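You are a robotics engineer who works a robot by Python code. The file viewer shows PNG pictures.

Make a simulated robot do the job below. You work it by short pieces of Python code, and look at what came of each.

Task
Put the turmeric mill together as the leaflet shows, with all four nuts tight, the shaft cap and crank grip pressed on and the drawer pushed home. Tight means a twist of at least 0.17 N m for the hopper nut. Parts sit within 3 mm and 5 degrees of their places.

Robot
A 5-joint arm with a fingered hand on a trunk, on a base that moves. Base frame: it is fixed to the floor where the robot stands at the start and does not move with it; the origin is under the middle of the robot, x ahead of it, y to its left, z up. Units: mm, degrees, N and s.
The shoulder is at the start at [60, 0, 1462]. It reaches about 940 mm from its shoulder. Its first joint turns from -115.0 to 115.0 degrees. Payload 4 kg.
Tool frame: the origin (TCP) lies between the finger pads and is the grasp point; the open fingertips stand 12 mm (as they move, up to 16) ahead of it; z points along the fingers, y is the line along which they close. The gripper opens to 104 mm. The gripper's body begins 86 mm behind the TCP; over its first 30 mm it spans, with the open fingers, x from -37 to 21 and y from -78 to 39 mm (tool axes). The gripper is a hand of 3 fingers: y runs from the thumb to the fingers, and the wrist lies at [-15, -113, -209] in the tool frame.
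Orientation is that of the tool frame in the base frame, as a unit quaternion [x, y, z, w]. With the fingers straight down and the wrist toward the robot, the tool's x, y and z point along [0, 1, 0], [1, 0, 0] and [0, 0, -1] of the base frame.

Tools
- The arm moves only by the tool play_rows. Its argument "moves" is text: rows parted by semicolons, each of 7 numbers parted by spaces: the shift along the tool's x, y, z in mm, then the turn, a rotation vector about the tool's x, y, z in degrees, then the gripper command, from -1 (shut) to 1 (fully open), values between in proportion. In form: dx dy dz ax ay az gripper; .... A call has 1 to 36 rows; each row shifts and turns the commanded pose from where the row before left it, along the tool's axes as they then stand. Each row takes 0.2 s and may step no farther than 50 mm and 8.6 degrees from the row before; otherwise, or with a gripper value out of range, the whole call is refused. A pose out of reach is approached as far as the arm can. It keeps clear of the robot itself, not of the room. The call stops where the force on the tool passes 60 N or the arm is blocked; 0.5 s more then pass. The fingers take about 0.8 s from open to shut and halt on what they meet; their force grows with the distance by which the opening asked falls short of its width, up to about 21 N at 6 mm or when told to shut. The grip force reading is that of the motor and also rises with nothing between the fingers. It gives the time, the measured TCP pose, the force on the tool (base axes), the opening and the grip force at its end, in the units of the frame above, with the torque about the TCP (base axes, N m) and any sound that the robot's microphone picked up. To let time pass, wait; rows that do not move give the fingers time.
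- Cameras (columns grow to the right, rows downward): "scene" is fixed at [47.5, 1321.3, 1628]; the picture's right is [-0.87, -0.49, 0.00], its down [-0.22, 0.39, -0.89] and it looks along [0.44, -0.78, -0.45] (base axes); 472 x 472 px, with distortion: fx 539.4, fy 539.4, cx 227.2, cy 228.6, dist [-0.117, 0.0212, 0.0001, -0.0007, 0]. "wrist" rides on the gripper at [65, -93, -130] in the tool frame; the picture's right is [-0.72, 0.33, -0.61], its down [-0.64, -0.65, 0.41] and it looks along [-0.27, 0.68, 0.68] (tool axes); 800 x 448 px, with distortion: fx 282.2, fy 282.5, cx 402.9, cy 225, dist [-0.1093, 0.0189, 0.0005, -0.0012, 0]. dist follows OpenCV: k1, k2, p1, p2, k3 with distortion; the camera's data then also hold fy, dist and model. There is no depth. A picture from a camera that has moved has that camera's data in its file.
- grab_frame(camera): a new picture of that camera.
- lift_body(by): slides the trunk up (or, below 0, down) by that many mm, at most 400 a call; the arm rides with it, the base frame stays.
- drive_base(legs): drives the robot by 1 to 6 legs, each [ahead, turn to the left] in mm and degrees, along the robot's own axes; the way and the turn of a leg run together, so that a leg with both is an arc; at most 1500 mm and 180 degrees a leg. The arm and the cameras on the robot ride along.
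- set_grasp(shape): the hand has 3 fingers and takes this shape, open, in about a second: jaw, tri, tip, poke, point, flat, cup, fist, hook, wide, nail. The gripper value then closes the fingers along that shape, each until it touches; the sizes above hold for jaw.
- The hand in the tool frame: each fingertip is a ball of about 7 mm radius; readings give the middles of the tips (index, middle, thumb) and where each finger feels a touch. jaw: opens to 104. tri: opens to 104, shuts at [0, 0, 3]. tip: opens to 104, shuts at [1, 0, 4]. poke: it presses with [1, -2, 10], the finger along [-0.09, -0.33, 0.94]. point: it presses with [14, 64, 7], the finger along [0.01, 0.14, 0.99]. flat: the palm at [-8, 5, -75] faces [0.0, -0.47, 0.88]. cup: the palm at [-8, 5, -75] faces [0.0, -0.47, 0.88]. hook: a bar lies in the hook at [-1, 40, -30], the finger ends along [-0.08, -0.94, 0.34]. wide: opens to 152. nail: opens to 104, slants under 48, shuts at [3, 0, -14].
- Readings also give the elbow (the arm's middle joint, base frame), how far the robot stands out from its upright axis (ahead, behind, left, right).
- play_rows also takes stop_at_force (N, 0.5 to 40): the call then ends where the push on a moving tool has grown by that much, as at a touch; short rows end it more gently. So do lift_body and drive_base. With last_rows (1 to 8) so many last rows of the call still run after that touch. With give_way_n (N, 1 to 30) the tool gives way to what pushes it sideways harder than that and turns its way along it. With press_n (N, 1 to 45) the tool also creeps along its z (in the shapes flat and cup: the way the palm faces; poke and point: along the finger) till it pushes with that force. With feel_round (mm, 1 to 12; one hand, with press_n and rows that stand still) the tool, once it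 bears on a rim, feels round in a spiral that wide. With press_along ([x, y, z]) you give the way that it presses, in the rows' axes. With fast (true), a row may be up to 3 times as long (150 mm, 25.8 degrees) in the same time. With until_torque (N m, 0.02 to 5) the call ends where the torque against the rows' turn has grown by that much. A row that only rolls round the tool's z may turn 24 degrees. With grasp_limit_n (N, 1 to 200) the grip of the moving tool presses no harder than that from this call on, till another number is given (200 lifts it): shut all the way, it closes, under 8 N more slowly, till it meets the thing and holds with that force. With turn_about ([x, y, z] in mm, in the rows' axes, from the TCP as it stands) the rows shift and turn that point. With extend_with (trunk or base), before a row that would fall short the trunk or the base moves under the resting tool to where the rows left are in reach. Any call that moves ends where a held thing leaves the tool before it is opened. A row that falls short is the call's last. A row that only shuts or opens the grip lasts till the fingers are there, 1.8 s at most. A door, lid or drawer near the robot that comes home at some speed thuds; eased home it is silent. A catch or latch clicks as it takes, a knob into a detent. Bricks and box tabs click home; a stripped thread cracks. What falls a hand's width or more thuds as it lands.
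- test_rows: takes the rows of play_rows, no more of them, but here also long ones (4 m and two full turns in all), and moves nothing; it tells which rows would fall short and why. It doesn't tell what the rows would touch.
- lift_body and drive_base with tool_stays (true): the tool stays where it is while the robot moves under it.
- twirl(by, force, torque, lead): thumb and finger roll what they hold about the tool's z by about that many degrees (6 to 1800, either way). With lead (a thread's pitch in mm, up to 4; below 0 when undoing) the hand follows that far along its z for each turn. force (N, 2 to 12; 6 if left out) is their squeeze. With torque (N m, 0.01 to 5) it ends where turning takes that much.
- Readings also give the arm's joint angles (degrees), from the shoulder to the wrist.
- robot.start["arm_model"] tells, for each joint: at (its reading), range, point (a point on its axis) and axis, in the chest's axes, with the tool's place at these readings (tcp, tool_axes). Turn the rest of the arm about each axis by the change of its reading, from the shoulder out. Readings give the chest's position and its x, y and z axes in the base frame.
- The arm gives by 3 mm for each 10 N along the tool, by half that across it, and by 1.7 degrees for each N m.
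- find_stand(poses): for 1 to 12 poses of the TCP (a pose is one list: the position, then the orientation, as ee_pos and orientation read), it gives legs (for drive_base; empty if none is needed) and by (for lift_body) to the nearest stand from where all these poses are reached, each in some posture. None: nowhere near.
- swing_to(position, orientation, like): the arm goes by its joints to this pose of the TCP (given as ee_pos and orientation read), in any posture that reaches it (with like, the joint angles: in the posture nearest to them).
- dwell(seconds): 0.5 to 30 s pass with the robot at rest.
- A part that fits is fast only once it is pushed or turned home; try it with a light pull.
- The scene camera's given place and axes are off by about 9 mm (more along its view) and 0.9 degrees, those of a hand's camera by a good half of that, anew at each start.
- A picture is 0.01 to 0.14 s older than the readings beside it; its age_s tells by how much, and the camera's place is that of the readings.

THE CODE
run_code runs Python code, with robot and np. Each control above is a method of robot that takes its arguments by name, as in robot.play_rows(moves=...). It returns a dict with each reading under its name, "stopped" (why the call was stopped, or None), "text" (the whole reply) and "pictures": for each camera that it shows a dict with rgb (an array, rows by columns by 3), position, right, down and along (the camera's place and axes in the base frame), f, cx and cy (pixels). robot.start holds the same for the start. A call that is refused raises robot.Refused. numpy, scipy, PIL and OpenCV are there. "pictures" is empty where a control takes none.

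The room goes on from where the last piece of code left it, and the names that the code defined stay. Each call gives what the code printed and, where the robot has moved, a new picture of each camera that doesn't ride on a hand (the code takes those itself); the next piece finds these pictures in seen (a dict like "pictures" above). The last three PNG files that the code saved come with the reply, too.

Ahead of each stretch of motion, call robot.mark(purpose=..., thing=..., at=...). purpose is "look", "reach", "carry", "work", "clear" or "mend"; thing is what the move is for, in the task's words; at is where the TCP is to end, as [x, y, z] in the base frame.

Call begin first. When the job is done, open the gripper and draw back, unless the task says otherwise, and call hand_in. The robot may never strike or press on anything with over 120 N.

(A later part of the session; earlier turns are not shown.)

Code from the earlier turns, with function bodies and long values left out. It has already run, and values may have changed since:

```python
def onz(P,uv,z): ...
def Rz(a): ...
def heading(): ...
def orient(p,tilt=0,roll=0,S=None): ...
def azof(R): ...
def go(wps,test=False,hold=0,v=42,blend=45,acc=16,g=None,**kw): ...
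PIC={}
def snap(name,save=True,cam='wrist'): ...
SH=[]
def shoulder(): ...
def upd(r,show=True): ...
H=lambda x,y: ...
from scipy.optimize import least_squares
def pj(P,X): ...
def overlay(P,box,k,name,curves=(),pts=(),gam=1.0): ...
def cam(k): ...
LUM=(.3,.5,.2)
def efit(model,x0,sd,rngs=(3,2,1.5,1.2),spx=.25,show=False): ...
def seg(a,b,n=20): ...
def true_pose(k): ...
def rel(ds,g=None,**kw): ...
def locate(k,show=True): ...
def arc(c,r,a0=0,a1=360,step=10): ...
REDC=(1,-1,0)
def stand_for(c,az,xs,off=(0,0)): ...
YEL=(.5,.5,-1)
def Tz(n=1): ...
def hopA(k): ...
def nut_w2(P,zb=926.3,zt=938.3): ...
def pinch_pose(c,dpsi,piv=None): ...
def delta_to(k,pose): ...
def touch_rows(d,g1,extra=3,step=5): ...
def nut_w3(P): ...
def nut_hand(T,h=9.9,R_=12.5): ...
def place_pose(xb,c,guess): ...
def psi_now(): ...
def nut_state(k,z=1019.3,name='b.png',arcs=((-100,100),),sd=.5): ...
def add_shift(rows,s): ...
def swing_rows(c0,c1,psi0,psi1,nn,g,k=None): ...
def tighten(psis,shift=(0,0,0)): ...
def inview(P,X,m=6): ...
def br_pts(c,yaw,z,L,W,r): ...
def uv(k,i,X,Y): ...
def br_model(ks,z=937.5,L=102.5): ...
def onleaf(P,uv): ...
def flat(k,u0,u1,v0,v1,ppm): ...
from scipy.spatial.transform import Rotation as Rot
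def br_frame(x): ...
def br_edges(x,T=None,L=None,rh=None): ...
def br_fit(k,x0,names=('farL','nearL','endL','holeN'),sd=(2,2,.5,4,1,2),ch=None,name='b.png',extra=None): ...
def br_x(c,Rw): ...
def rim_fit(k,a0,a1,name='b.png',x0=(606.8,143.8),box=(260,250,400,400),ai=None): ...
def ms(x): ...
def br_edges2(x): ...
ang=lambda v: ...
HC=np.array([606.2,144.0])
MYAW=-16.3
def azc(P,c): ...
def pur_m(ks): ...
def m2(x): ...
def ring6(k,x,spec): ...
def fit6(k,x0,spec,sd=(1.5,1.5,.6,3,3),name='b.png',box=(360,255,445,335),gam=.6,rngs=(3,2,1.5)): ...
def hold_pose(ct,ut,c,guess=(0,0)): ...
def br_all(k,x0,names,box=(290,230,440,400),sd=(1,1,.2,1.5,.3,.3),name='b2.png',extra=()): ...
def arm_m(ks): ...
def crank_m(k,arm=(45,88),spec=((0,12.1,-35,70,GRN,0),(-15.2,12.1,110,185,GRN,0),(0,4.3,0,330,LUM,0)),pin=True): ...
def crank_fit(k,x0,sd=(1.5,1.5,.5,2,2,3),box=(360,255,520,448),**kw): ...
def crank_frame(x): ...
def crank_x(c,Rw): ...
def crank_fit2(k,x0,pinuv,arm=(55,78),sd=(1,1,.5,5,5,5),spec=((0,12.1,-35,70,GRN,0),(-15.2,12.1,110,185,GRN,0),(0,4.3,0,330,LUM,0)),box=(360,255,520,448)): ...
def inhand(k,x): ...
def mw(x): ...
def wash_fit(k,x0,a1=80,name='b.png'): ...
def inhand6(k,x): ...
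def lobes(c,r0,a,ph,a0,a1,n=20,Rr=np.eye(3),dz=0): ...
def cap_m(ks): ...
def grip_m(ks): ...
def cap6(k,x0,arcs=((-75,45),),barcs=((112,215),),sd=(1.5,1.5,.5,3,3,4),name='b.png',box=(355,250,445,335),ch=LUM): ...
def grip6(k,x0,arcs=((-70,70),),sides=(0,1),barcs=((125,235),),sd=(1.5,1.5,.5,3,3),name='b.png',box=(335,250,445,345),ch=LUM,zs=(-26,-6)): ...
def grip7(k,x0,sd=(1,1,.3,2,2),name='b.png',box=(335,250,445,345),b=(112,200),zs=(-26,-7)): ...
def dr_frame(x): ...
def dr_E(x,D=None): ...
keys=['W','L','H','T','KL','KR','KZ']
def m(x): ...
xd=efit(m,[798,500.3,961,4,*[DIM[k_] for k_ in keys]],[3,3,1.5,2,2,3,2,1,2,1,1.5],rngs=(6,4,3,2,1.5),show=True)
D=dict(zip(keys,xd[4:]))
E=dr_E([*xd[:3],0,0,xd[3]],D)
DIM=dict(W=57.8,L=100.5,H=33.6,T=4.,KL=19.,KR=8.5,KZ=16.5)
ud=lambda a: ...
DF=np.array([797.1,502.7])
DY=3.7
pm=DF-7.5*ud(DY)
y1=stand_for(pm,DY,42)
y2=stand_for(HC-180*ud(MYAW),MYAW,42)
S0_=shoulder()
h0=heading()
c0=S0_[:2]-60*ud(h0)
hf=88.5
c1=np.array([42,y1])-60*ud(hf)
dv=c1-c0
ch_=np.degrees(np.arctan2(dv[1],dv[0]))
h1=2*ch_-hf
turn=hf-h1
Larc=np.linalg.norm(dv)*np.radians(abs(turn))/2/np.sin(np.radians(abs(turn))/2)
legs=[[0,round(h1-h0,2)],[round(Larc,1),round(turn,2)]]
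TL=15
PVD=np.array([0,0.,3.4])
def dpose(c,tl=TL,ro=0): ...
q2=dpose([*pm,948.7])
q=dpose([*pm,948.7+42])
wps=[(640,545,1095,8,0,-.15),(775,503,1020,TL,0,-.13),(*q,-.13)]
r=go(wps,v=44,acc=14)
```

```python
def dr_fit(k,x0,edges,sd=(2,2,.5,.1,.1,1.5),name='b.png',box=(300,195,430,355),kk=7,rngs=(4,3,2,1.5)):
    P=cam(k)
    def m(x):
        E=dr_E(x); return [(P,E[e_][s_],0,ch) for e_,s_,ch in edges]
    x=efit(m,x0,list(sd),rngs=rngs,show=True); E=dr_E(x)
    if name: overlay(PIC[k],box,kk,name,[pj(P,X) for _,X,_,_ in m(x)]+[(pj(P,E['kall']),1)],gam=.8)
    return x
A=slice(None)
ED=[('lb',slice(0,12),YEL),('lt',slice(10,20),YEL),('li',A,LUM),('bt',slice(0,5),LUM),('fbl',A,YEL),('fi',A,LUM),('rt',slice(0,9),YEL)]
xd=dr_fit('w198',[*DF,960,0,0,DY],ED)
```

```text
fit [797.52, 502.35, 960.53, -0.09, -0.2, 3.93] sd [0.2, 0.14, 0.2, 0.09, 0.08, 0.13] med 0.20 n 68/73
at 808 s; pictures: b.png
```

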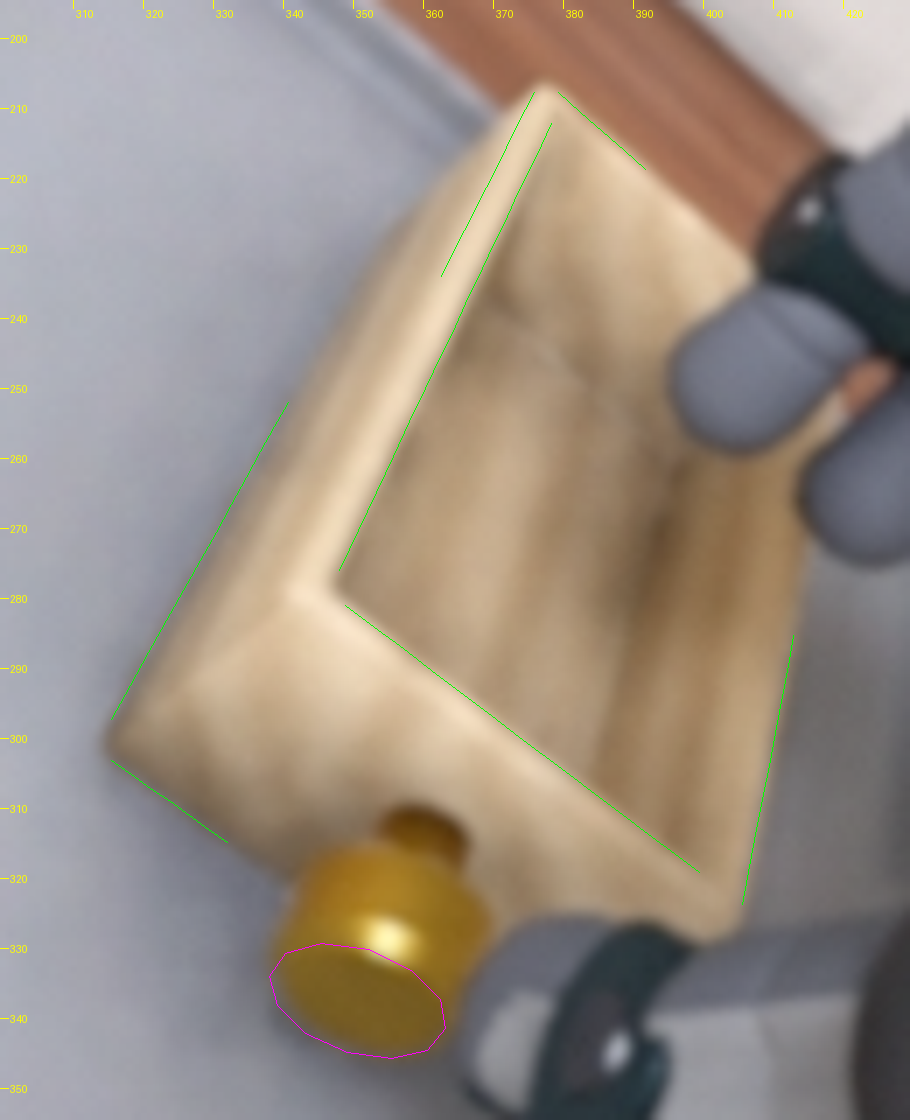

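```python
pm=xd[:2]-7.5*ud(xd[5]); tp=dpose([*pm,948.6]); d=delta_to('w198',tp); print(d)
rows=[(d[0]*.6,d[1]*.6,d[2]*.3,d[3],d[4],-.13),(d[0]*.4,d[1]*.4,d[2]*.3,0,0,-.15),(0,0,d[2]*.25,0,0,-.17),(0,0,d[2]*.15,0,0,-.2)]
r=rel(rows,stop_at_force=3)
snap('w199',save=False); p,R=true_pose('w199'); print(p,tp)
ED2=[('lb',slice(0,10),YEL),('lt',slice(10,20),YEL),('li',A,LUM),('fbl',A,YEL),('fi',slice(0,10),LUM)]
xd2=dr_fit('w199',xd,ED2,box=(330,170,460,330))
c,Rr=dr_frame(xd2); e=R.T@(c+Rr@[-7.5,0,-11.9]-p)-PVD; print('tool err',e)
```

```text
[  0.61  -1.74 -41.59   0.07  -0.06]
t 809.7 p [788.1 503.3 952.2] az/tilt/roll 3.5 15.0 -0.2 F [0.4, -0.2, -0.6] T [-0.04, 0.01, 0.03] w 42.1 gf 0.0 | stopped: None
    joints allow a turn about the tool's z of: [0.0, 0.0]
[788.98 503.24 952.02] [789.16 501.78 951.88  15.     0.  ]
fit [796.49, 503.34, 961.85, -0.16, -0.11, 4.3] sd [0.35, 0.13, 0.27, 0.09, 0.1, 0.14] med 0.23 n 47/53
tool err [-0.49 -0.51 -1.38]
at 810 s; pictures: scene, b.png
```

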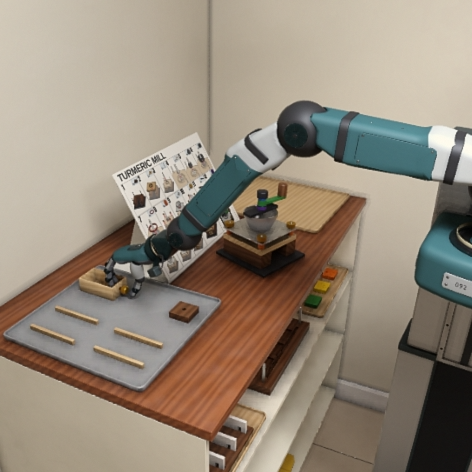

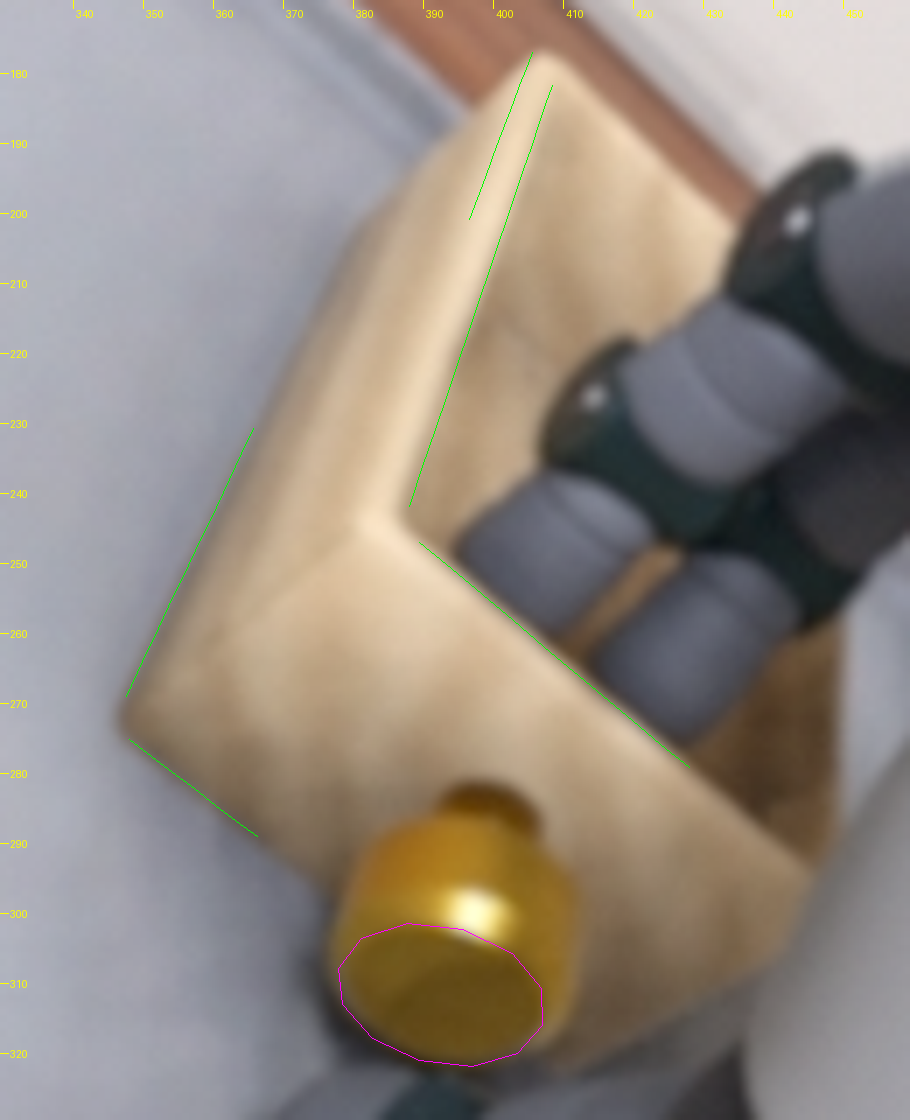

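```python
r=rel([(-.2,-.5,0,0,0,-.4),(0,0,0,0,0,-1),(0,0,0,0,0,-1)],grasp_limit_n=12); print(r['fingertips'])
snap('w200',save=False)
ED2=[('lb',slice(0,10),YEL),('lt',slice(10,20),YEL),('li',A,LUM),('fbl',A,YEL),('fi',A,LUM),('bt',slice(0,6),LUM)]
xd3=dr_fit('w200',xd2,ED2,sd=(2,2,.7,1,1,2),box=(330,170,460,330),name=None)
def dr_in(k,x):
    p,R=true_pose(k); c,Rr=dr_frame(x); return R.T@(c-p),R.T@Rr
def dr_x(c,Rw):
    e=Rot.from_matrix(Rw).as_euler('xyz',degrees=True); return np.array([*c,*e])
ct,Rt=dr_in('w200',xd3); print(ct)
robot.mark(purpose='carry',thing='drawer',at=[475,182,958])
r=rel([(-1,0,4,0,0),(-3,0,10,0,0),(-8,0,14,0,0),(-12,-1,12,0,0),(-10,-1,6,0,0)]); print(r['fingertips'])
snap('w201'); p,R=true_pose('w201'); x0=dr_x(p+R@ct,R@Rt); print(x0)
xd4=dr_fit('w201',x0,ED2,sd=(2,2,.7,2,3,2),box=(330,170,460,330),rngs=(6,4,3,2,1.5))
```

```text
t 811.5 p [788.1 503.3 952.3] az/tilt/roll 3.5 14.8 -0.2 F [-0.1, 0.2, -0.2] T [0.03, 0.06, 0.05] w 20.3 gf 11.7 | stopped: None
    mean force: [0.26, -0.08, -0.09]
    touch: [[9.1, 12.5, 2.7], [-9.5, 13.6, 2.2], [0.0, -12.2, 4.2]]
    joints allow a turn about the tool's z of: [0.0, 0.0]
[[10.0, 17.5, 3.9], [-8.5, 18.7, 3.8], [-0.1, -18.8, 3.3]]
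fit [795.83, 503.31, 961.44, -1.0, -1.01, 4.47] sd [0.28, 0.16, 0.22, 0.17, 0.09, 0.16] med 0.14 n 56/63
[-0.    9.66 -7.54]
t 813.1 p [754.4 500.4 998.1] az/tilt/roll 3.5 14.8 -0.2 F [-0.2, -0.1, -0.2] T [0.0, 0.05, -0.05] w 20.3 gf 12.3 | stopped: None
    touch: [[8.6, 12.4, 2.8], [-8.9, 13.7, 1.9], [-0.4, -12.9, 4.8]]
    joints allow a turn about the tool's z of: [0.0, 0.0]
[[10.0, 17.5, 3.9], [-9.0, 16.7, 2.8], [-0.1, -18.8, 3.3]]
[ 761.    500.89 1007.37   -0.95   -1.07    4.45]
fit [760.58, 501.2, 1007.41, -1.92, -0.86, 3.28] sd [0.28, 0.13, 0.22, 0.15, 0.11, 0.13] med 0.15 n 56/63
at 813 s; pictures: scene, w201.png, b.png
```

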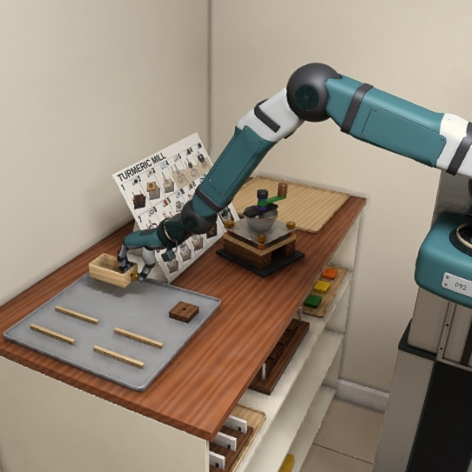

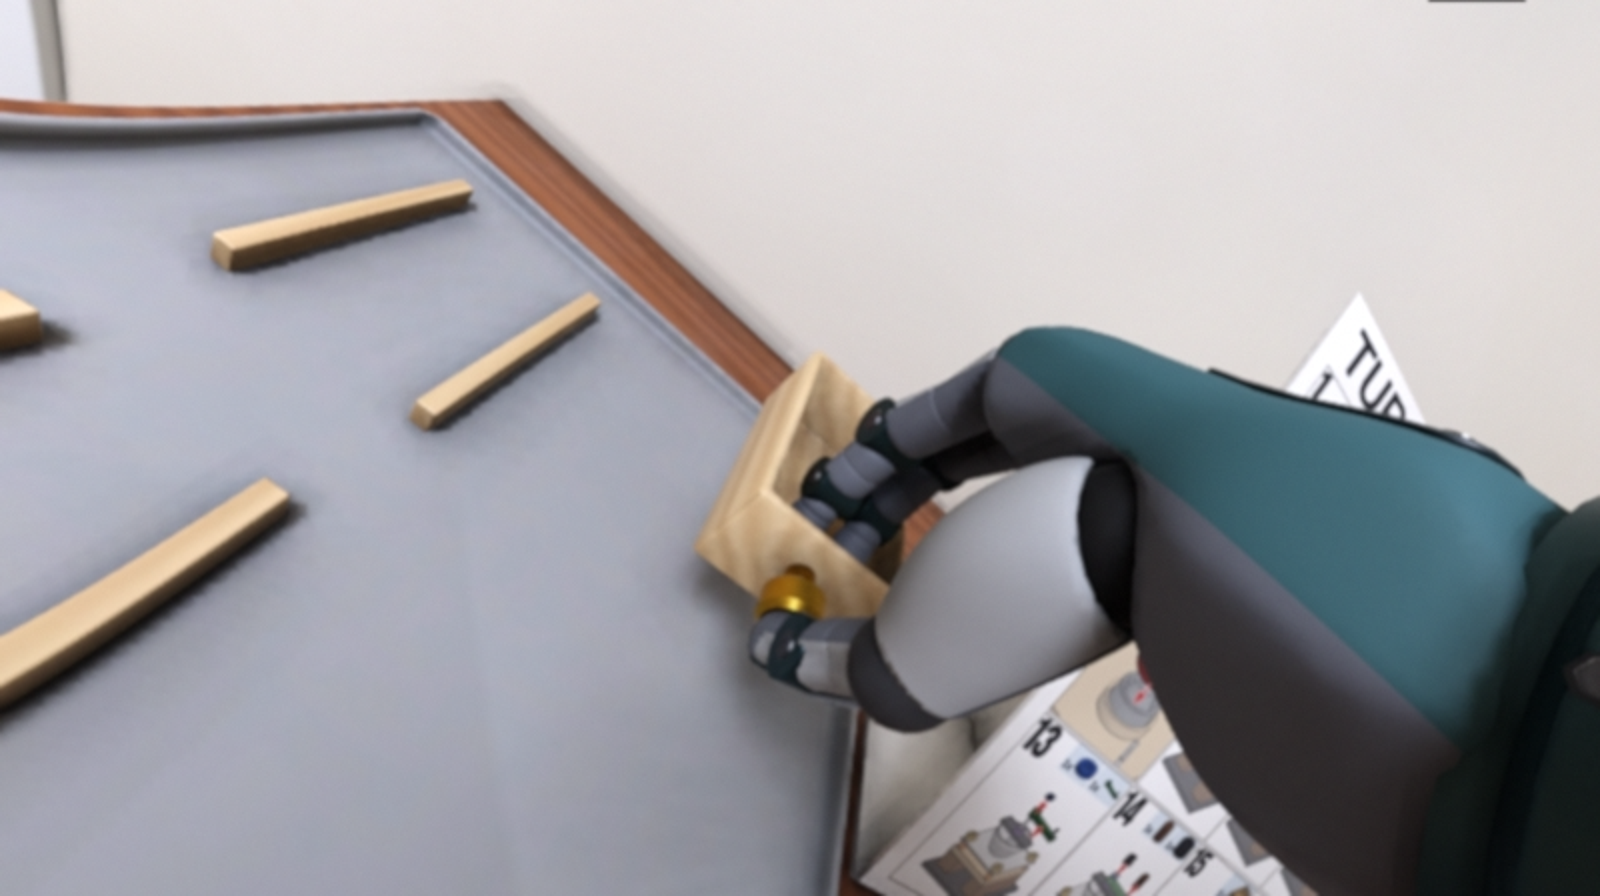

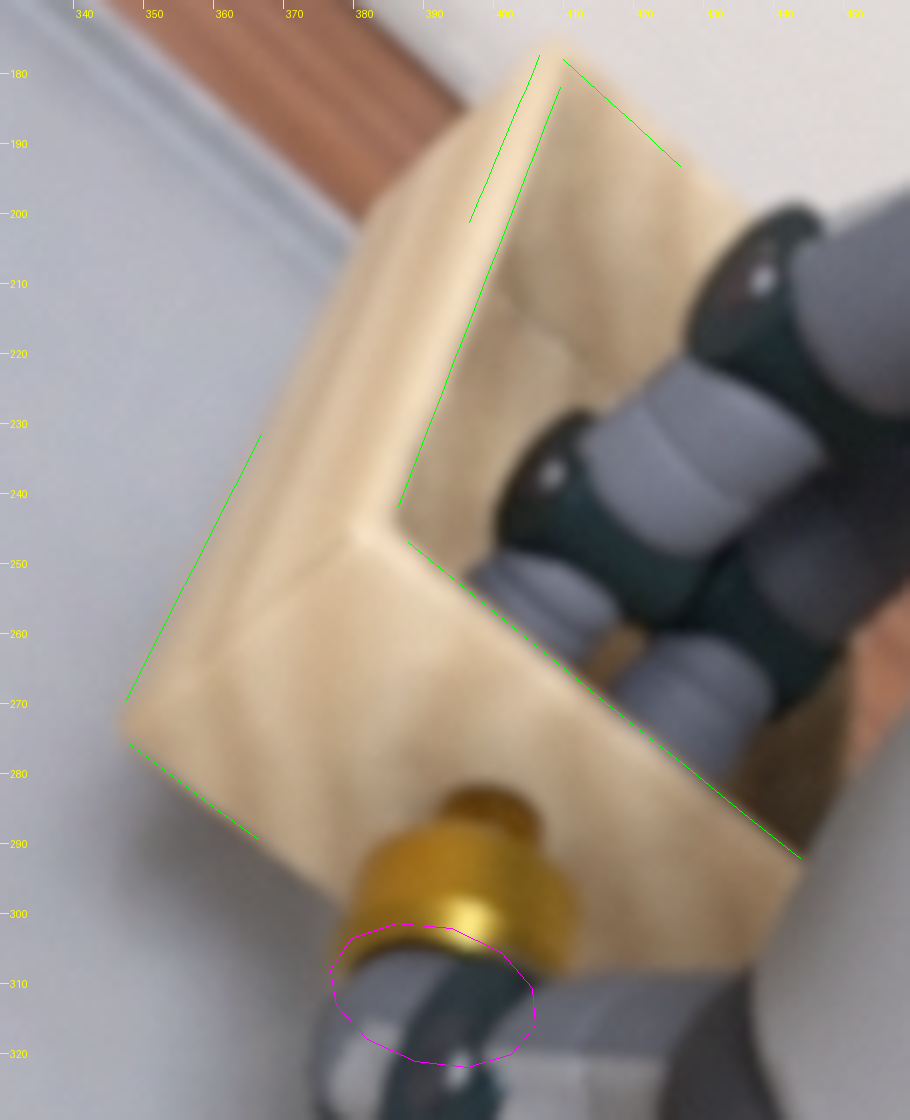

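```python
ct,Rt=dr_in('w201',xd4)
S=shoulder(); h=heading(); tgt=HC-195*ud(MYAW)
y2=stand_for(tgt,MYAW+.2,S[0]-4.2); Lb=(S[1]-y2)/np.sin(np.radians(h)); shift=Lb*ud(h); print(S,h,y2,Lb)
pre=tgt+shift; print(pre)
wps=[(640,462,1004,TL,0,-1),(500,385,998,TL,0,-1),(*pre,974,TL,0,-1)]
go(wps,test=True)
```

```text
[  42.76  441.91 1343.15] 88.32104261554021 292.8004408468462 149.17837228788835
[423.41 347.84]
12 rows: every row is in reach
fingertips at the last pose, as now bent (base frame): [[443.0, 351.0, 974.0], [438.0, 334.0, 975.0], [408.0, 352.0, 965.0]]
at 813 s; pictures: scene
```

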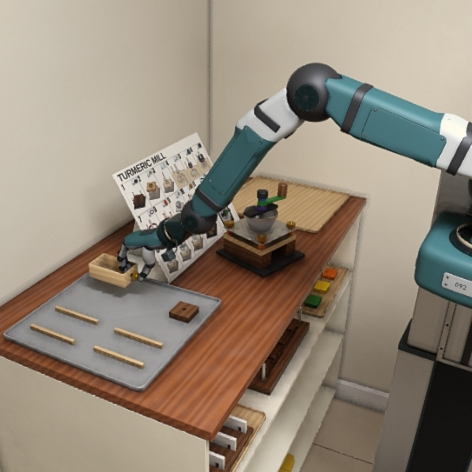

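```python
r=go(wps,v=36,acc=9); print(r['fingertips'])
snap('w202'); locate('w202'); p,R=true_pose('w202'); x0=dr_x(p+R@ct,R@Rt); print(x0)
```

```text
t 816.4 p [423.2 347.7 972.9] az/tilt/roll -16.0 15.2 0.1 F [-0.7, -0.5, -1.0] T [0.03, 0.0, 0.0] w 19.8 gf 12.1 | stopped: None
    touch: [[8.9, 13.1, 3.4], [-9.4, 12.7, 1.8], [-0.2, -12.2, 3.2]]
    joints allow a turn about the tool's z of: [0.0, 0.0]
[[10.0, 17.5, 3.9], [-8.9, 17.9, 2.8], [0.9, -17.6, 3.2]]
leaflet 372 med 0.05 d [-0.31, 0.15, -0.1, 0.05, 0.01, -0.1] TCP [422.4  348.38 972.8 ]
[429.15 346.71 982.64  -1.65  -1.17 -16.49]
at 816 s; pictures: scene, w202.png
```

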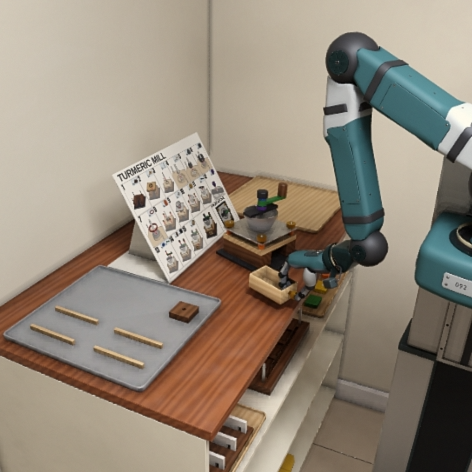

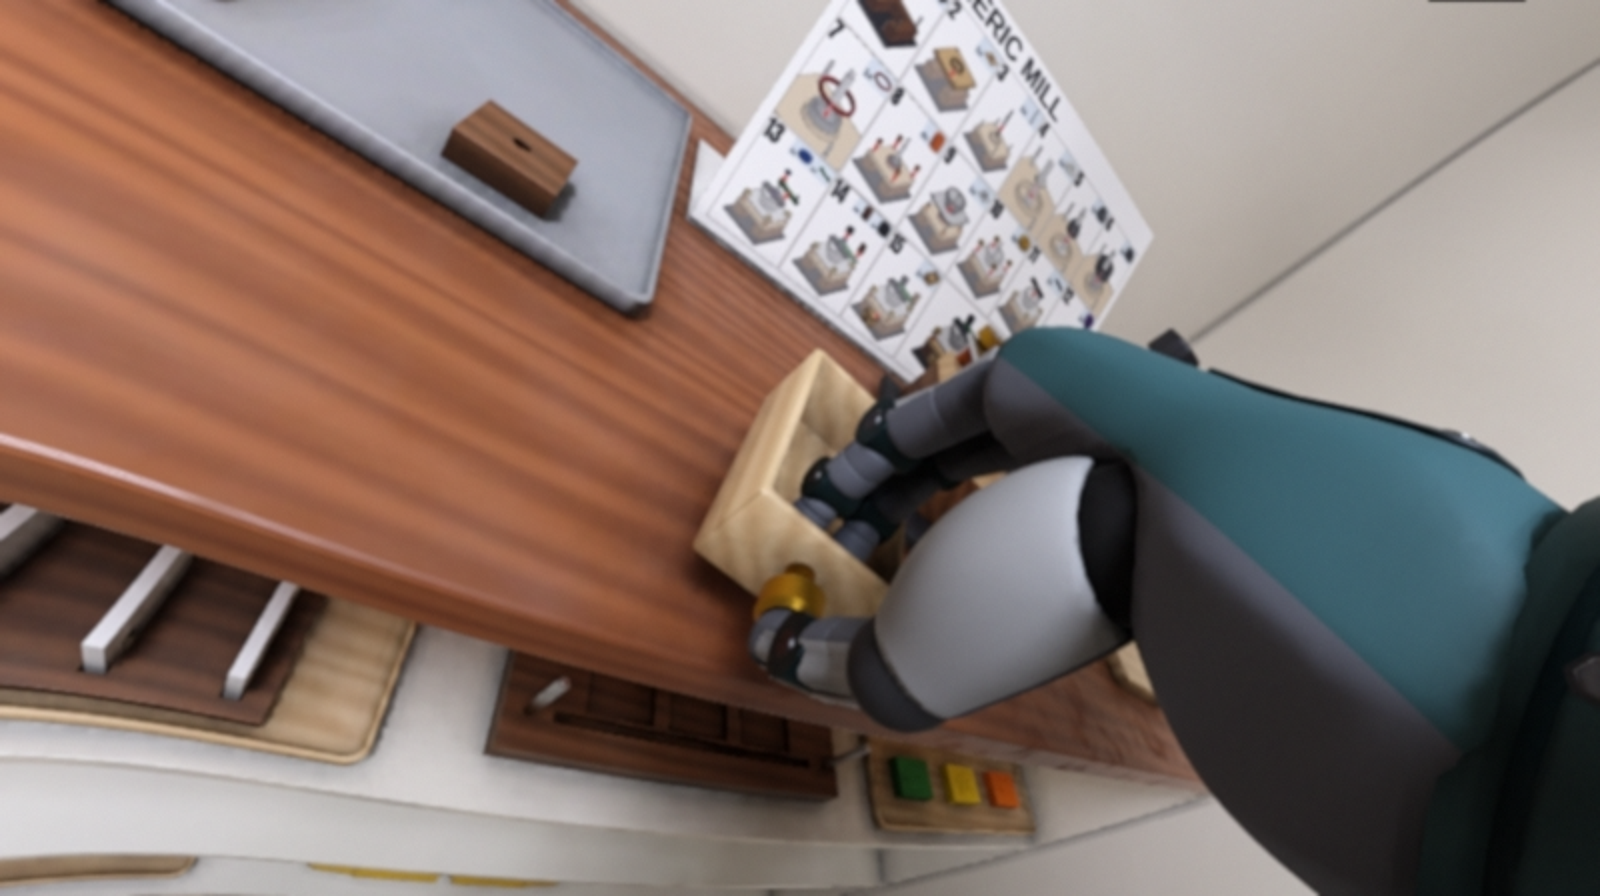

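```python
def studs(k,uvs):
    P=cam(k); S_={}
    for nme,u in uvs:
        c=onz(P,H(*u),1020.5)
        def m(x):
            a_=azc(P,x); return [(P,arc([x[0],x[1],1019.3],12.45,a_-100,a_+100,8),0,YEL)]
        S_[nme]=efit(m,c[:2],[2,2],rngs=(3,2,1.5))
    return S_
S_=studs('w196',[('FL',(319,513)),('FR',(529,722)),('BL',(541,381)),('BR',(696,540))]); print(S_)
print(ang(S_['FL']-S_['FR']),ang(S_['BL']-S_['BR']),ang(S_['BL']-S_['FL'])+90,ang(S_['BR']-S_['FR'])+90, np.mean(list(S_.values()),0))
mc=np.mean(list(S_.values()),0)
if np.linalg.norm(mc-HC)<2:
    nrm=ud(MYAW+90); Lb=((x0[:2]-mc)@nrm)/(ud(h)@nrm); print(Lb)
    r=upd(robot.drive_base(legs=[[-round(Lb,1),0]])); SH.clear()
    print(r['robot x, y, heading'],shoulder())
    snap('w203'); locate('w203'); p,R=true_pose('w203'); x0=dr_x(p+R@ct,R@Rt); print(x0)
```

```text
{'FL': array([566.98, 216.08]), 'FR': array([534.14, 104.31]), 'BL': array([677.75, 183.66]), 'BR': array([646.31,  71.49])}
73.62786795397487 74.34231128951427 73.6895739952667 73.68775603914455 [606.29 143.89]
149.80709975196348
t 818.3 p [419.4 199.  973.3] az/tilt/roll -16.0 15.2 0.1 F [-0.3, -0.3, -1.4] T [0.0, 0.02, 0.02] w 20.3 gf 11.5 | stopped: None
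    touch: [[7.9, 12.6, 3.6], [-7.5, 11.8, 1.6], [0.8, -11.8, 4.2]]
[33.7, 232.9, 88.1] [  39.21  292.63 1343.11]
leaflet 191 med 0.03 d [-0.26, 0.12, 0.41, 0.03, -0.03, -0.02] TCP [418.35 199.33 972.86]
[425.09 197.69 982.71  -1.69  -1.22 -16.38]
at 818 s; pictures: scene, w203.png
```

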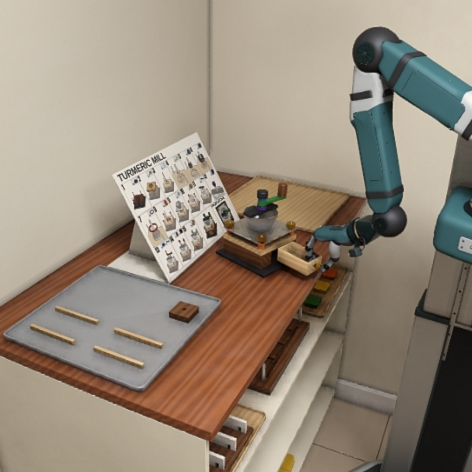

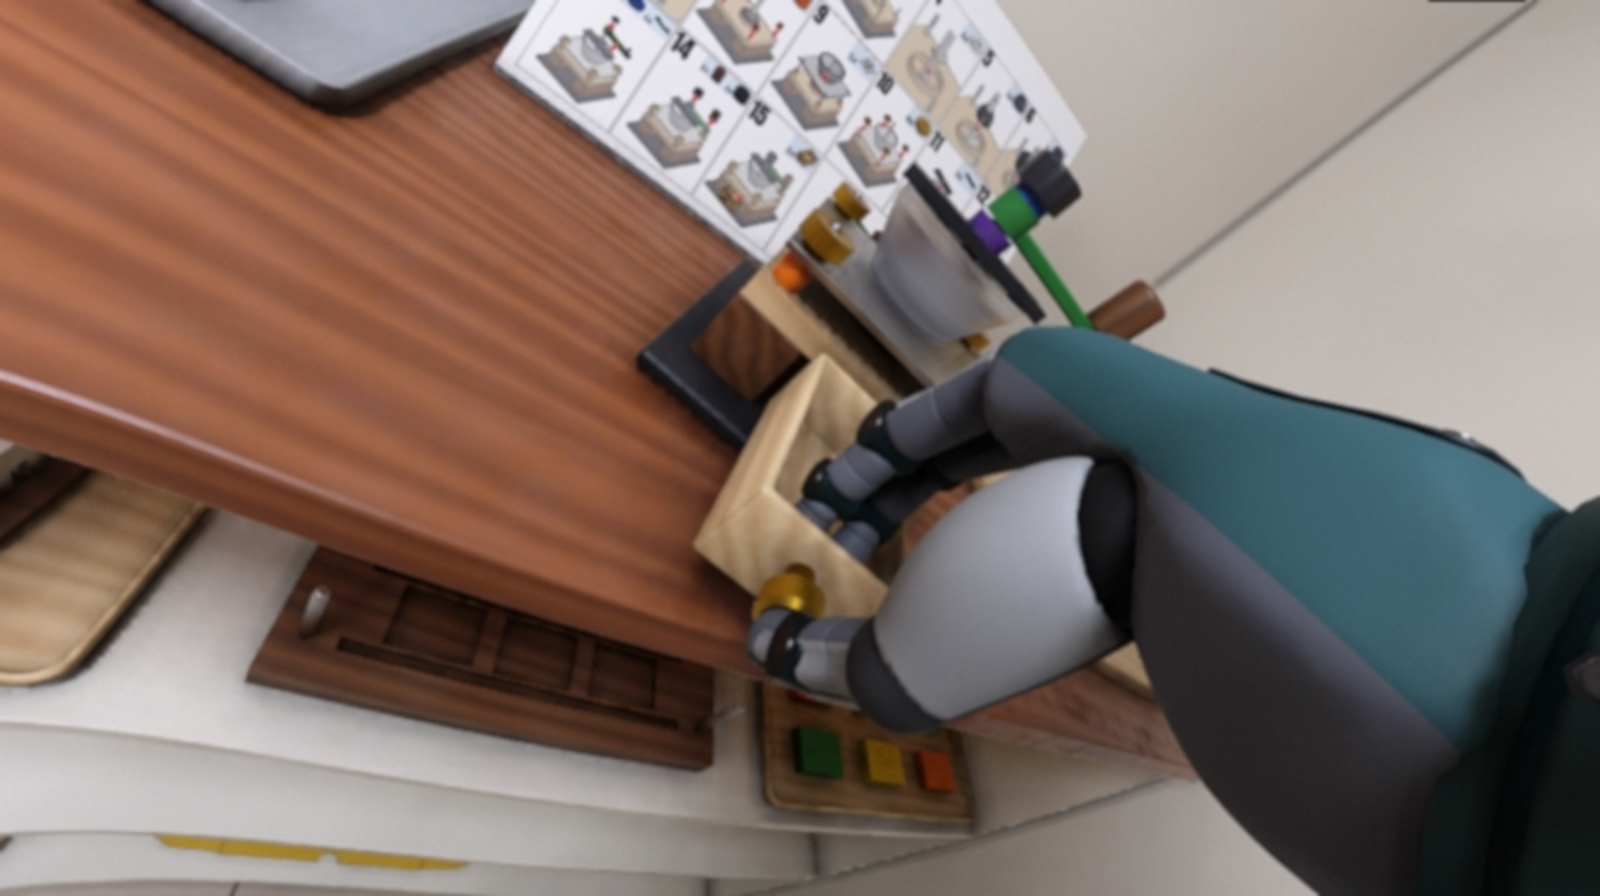

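```python
MYAW=-16.25; MCx=np.array([606.25,143.85])
ML=lambda X:np.array(X,float)@Rz(MYAW).T+[*MCx,0]
toM=lambda X:(np.array(X,float)-[*MCx,0])@Rz(MYAW)
P=cam('w203')
def ms(x):
    # x: front s, slot left y, outer left y, floor z, ceiling z, base front, base left
    return [(P,ML(seg([x[0],x[1],x[3]+6],[x[0],x[1],x[4]-3],10)),0,REDC),(P,ML(seg([x[0],x[2],x[3]+3],[x[0],x[2],x[4]-3],10)),0,REDC),(P,ML(seg([x[0],x[1]+4,x[3]],[x[0],x[2]-3,x[3]],10)),0,REDC),
            (P,ML(seg([x[0],x[1]+4,x[4]],[x[0],x[2]-3,x[4]],10)),0,LUM),(P,ML(seg([x[5],35,923.3],[x[5],75,923.3],10)),0,REDC)]
xs=efit(ms,[-70,30,70,932,972,-97],[.7,1.5,1.5,1.5,1.5,2],rngs=(3,2,1.5),show=True)
overlay(PIC['w203'],(310,120,450,240),9,'b.png',[pj(P,X) for _,X,_,_ in ms(xs)],gam=.6)
ED3=[('lb',slice(0,12),YEL),('lt',slice(10,20),LUM),('li',A,LUM),('fbl',A,YEL),('fi',A,LUM),('blv',A,LUM),('bt',slice(0,6),LUM)]
xd5=dr_fit('w203',x0,ED3,sd=(2,2,.7,2,3,2),box=(330,170,460,330),rngs=(4,3,2,1.5),name='b2.png')
c,Rr=dr_frame(xd5); print('front top',toM(c),'back corners',[toM(c+Rr@[100.5,sy*28.9,z]).round(1) for sy in (1,-1) for z in (0,-33.6)])
overlay(PIC['w203'],(435,65,595,180),9,'b3.png',gam=.7)
```

```text
fit [-69.81, 30.31, 70.52, 933.37, 972.14, -95.22] sd [0.66, 0.19, 0.1, 0.41, 0.29, 0.2] med 0.13 n 49/50
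fit [423.87, 198.6, 983.67, -0.96, -2.12, -17.26] sd [0.29, 0.22, 0.25, 0.14, 0.09, 0.09] med 0.15 n 68/73
front top [-190.41    1.52  983.67] back corners [array([-89.5,  28.6, 986.9]), array([-88.2,  28.1, 953.3]), array([-90.5, -29.1, 987.9]), array([-89.3, -29.7, 954.3])]
at 818 s; pictures: b.png, b2.png, b3.png
```

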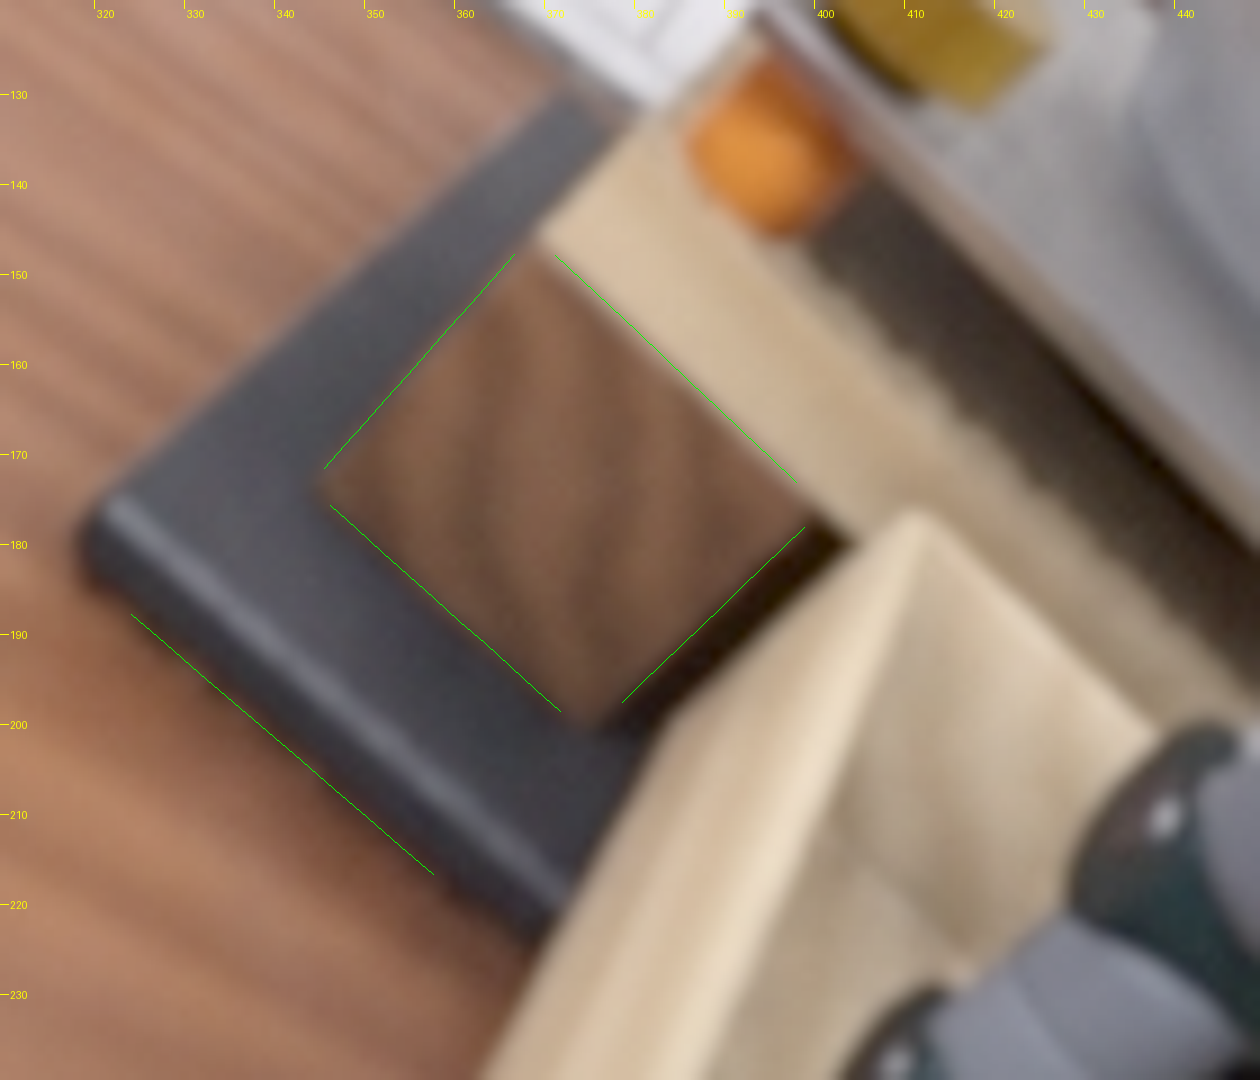

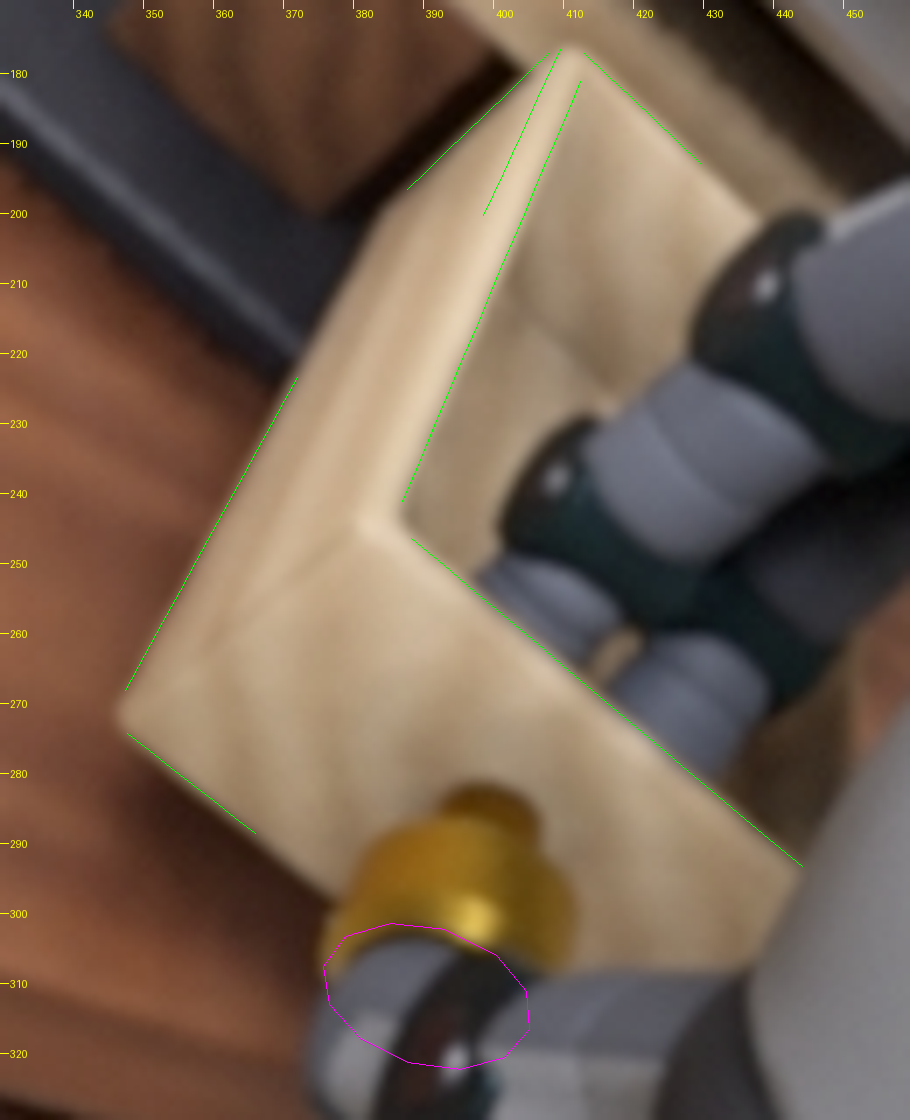

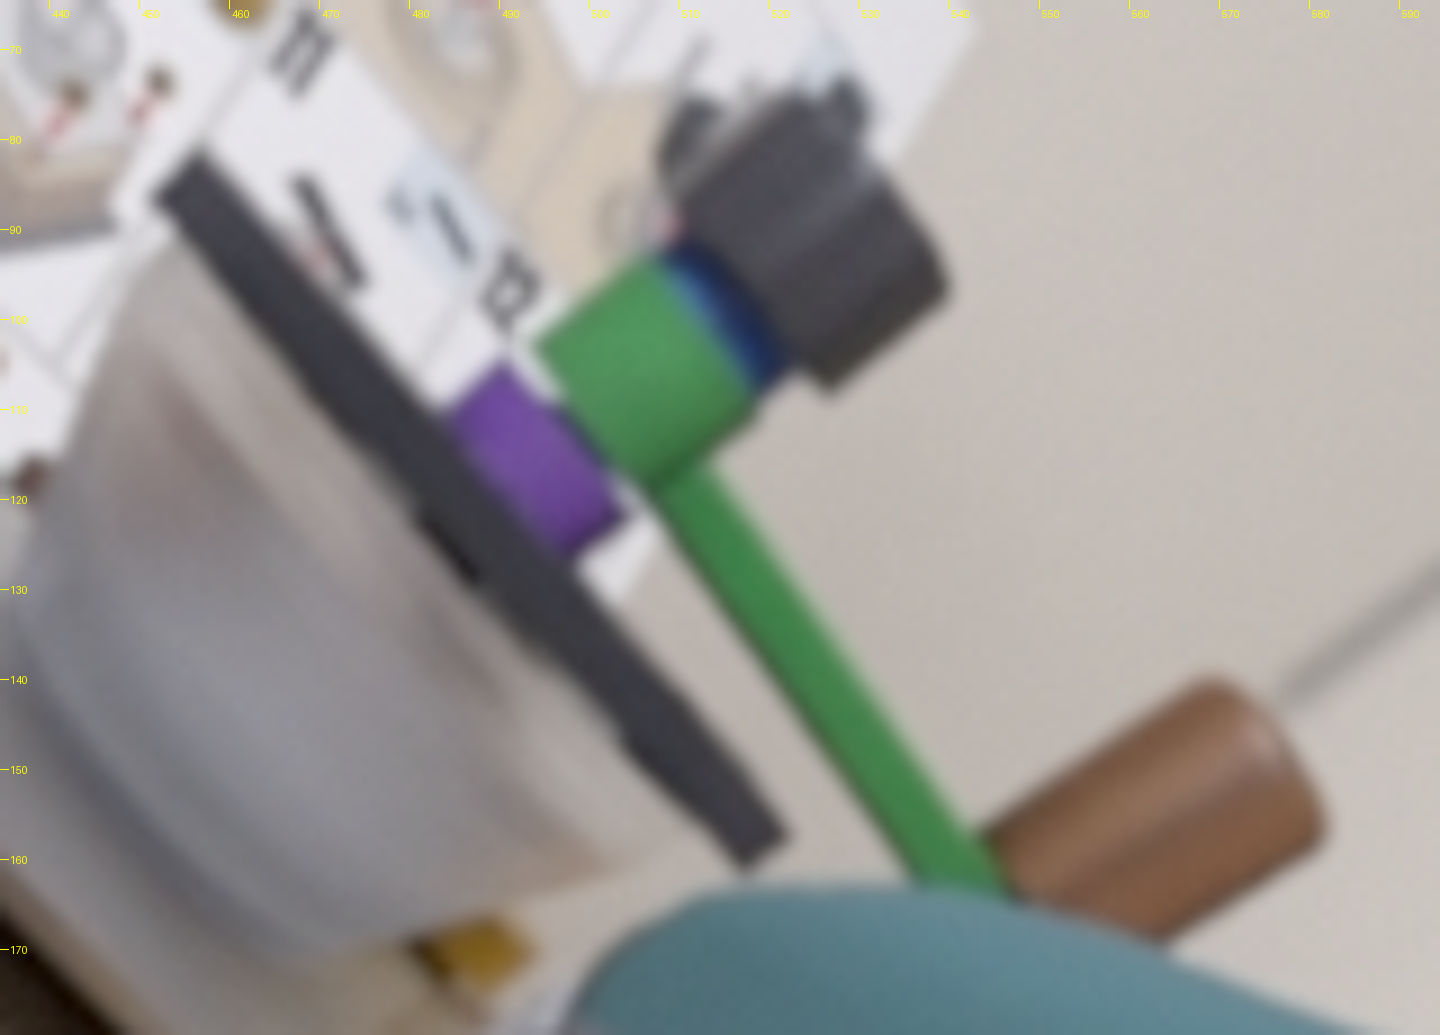

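```python
ct,Rt=dr_in('w203',xd5)
def dr_pose(sb,yb,zb,pitch=0.,guess=(14,0)):
    "back-end bottom centre at mill coords (sb,yb,zb)"
    def f(v):
        R=orient(v[:3],v[3],v[4]); c=v[:3]+R@ct; Rw=R@Rt; x=dr_x(c,Rw)
        return [*(toM(c+Rw@[100.5,0,-33.6])-[sb,yb,zb])*10,(x[4]-pitch)*10,x[3]*.8,(x[5]-MYAW)]
    v=least_squares(f,[430,195,958,*guess]).x; R=orient(v[:3],v[3],v[4]); print(v.round(2),dr_x(v[:3]+R@ct,R@Rt).round(2)); return v
q=dr_pose(-74.5,.2,935.3,pitch=0.); d=delta_to('w203',q); print(d)
rows=[(d[0]*a_,d[1]*a_,d[2]*b_,d[3]*b_,d[4]*b_) for a_,b_ in [(.1,.25),(.25,.35),(.35,.3),(.3,.1)]]
r=rel(rows,stop_at_force=3)
snap('w204',save=False); locate('w204'); p,R=true_pose('w204'); x0=dr_x(p+R@ct,R@Rt); print(x0)
def dr_check(k,x0,edges=None,name='b.png',box=(330,150,460,310)):
    P=cam(k); edges=ED3 if edges is None else edges
    x=dr_fit(k,x0,edges,sd=(1,1,.5,1,1,1),rngs=(3,2,1.5),name=None); c,Rr=dr_frame(x); E=dr_E(x)
    print('front top',toM(c).round(1),'back corners',[toM(c+Rr@[100.5,sy*28.9,z]).round(1) for sy in (1,-1) for z in (0,-33.6)])
    slot=ML([[-69.8,30.3,933.2],[-69.8,30.3,972.1],[-69.8,-30.3,972.1],[-69.8,-30.3,933.2],[-69.8,30.3,933.2]])
    overlay(PIC[k],box,8,name,[pj(P,E[e_][s_]) for e_,s_,_ in edges]+[(pj(P,slot),1)],gam=.6); return x
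xd6=dr_check('w204',x0)
```

```text
[433.04 195.99 958.29  13.1    0.11] [438.95 195.18 968.89  -1.14  -0.   -17.16]
[ 14.69  -3.34 -14.56  -2.13  -0.16]
t 819.6 p [433.8 195.9 960. ] az/tilt/roll -15.8 13.2 0.2 F [-0.7, -0.1, -0.8] T [0.0, 0.05, -0.01] w 19.9 gf 12.4 | stopped: None
    touch: [[8.1, 12.2, 3.4], [-8.5, 13.8, 1.7], [-0.5, -13.0, 4.4]]
    joints allow a turn about the tool's z of: [0.0, 0.0]
leaflet 153 med 0.04 d [-0.88, -0.16, -0.12, -0.01, 0.0, -0.0] TCP [432.7  195.8  958.31]
[438.59 194.98 968.92  -1.04  -0.11 -17.12]
fit [437.8, 195.29, 969.43, -1.89, -0.47, -15.65] sd [0.25, 0.21, 0.24, 0.15, 0.1, 0.09] med 0.17 n 66/73
front top [-176.1    2.2  969.4] back corners [array([-75.9,  32.2, 969.3]), array([-75.6,  31.1, 935.7]), array([-75.3, -25.6, 971.2]), array([-75. , -26.7, 937.6])]
at 820 s; pictures: scene, b.png
```

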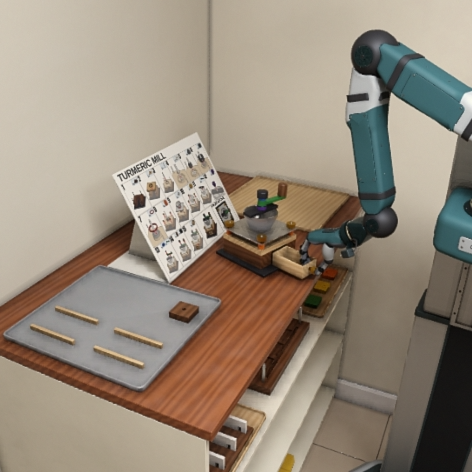

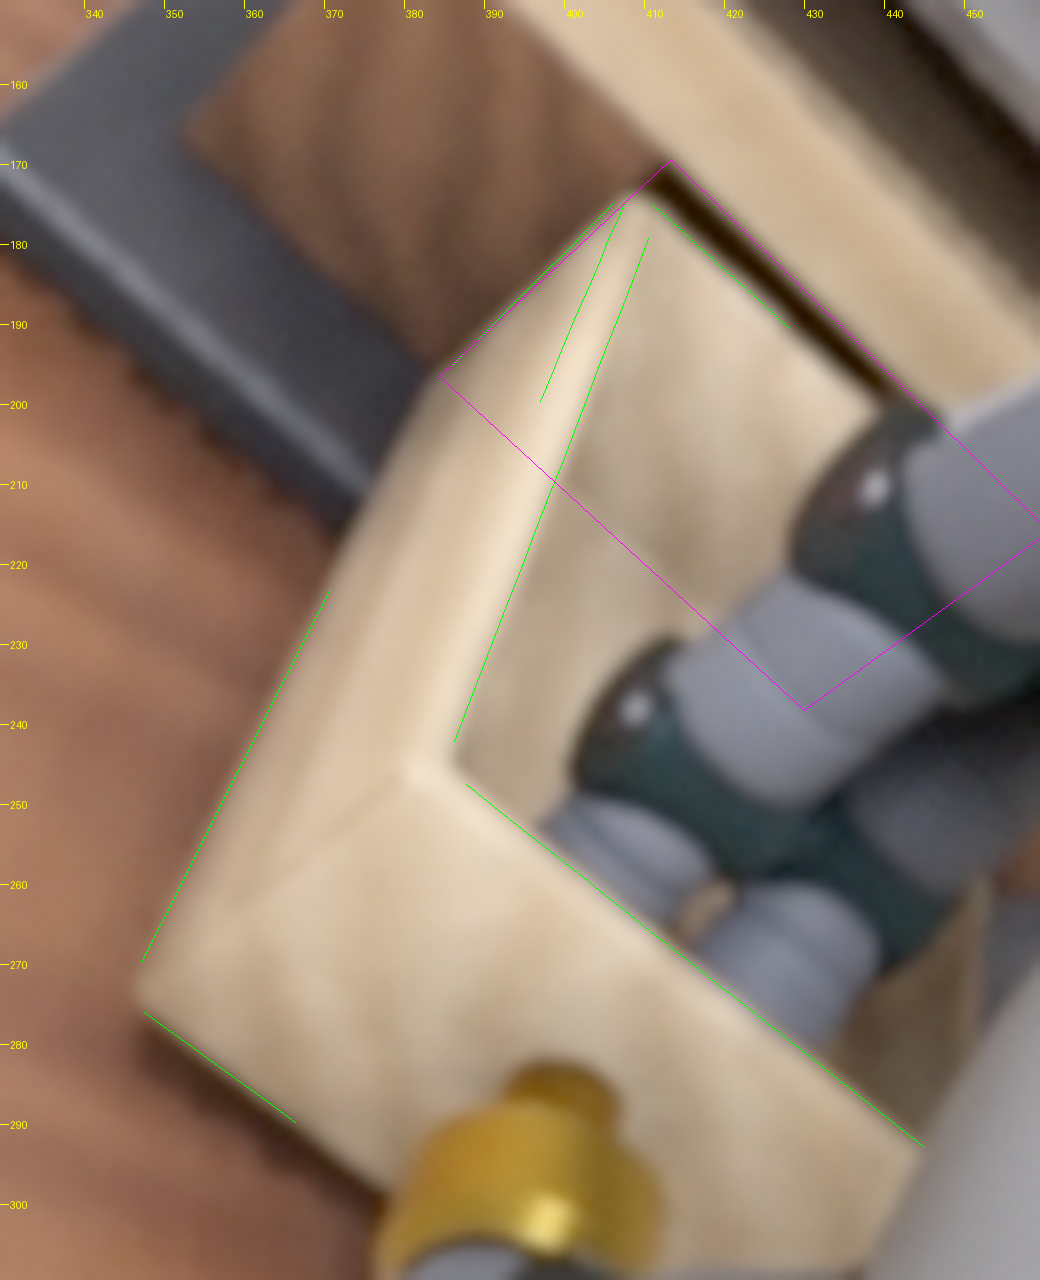

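```python
for k in ['w205','w206','w207']:
    snap(k,save=False); locate(k,show=False); x_=dr_check(k,xd6)
```

```text
fit [437.56, 195.49, 969.62, -1.76, -0.44, -15.67] sd [0.25, 0.21, 0.24, 0.15, 0.1, 0.09] med 0.15 n 66/73
front top [-176.4    2.4  969.6] back corners [array([-76.2,  32.3, 969.5]), array([-75.9,  31.2, 935.9]), array([-75.6, -25.5, 971.3]), array([-75.4, -26.5, 937.7])]
fit [438.03, 195.24, 969.25, -1.68, -0.54, -15.72] sd [0.25, 0.21, 0.24, 0.14, 0.09, 0.09] med 0.15 n 65/73
front top [-175.9    2.3  969.3] back corners [array([-75.6,  32.1, 969.4]), array([-75.3,  31.1, 935.8]), array([-75.1, -25.7, 971. ]), array([-74.8, -26.7, 937.5])]
fit [437.89, 195.36, 969.39, -1.72, -0.49, -15.77] sd [0.26, 0.21, 0.24, 0.16, 0.1, 0.09] med 0.16 n 62/73
front top [-176.     2.3  969.4] back corners [array([-75.8,  32.1, 969.4]), array([-75.5,  31.1, 935.8]), array([-75.3, -25.7, 971.1]), array([-75. , -26.7, 937.5])]
at 820 s; pictures: b.png
```

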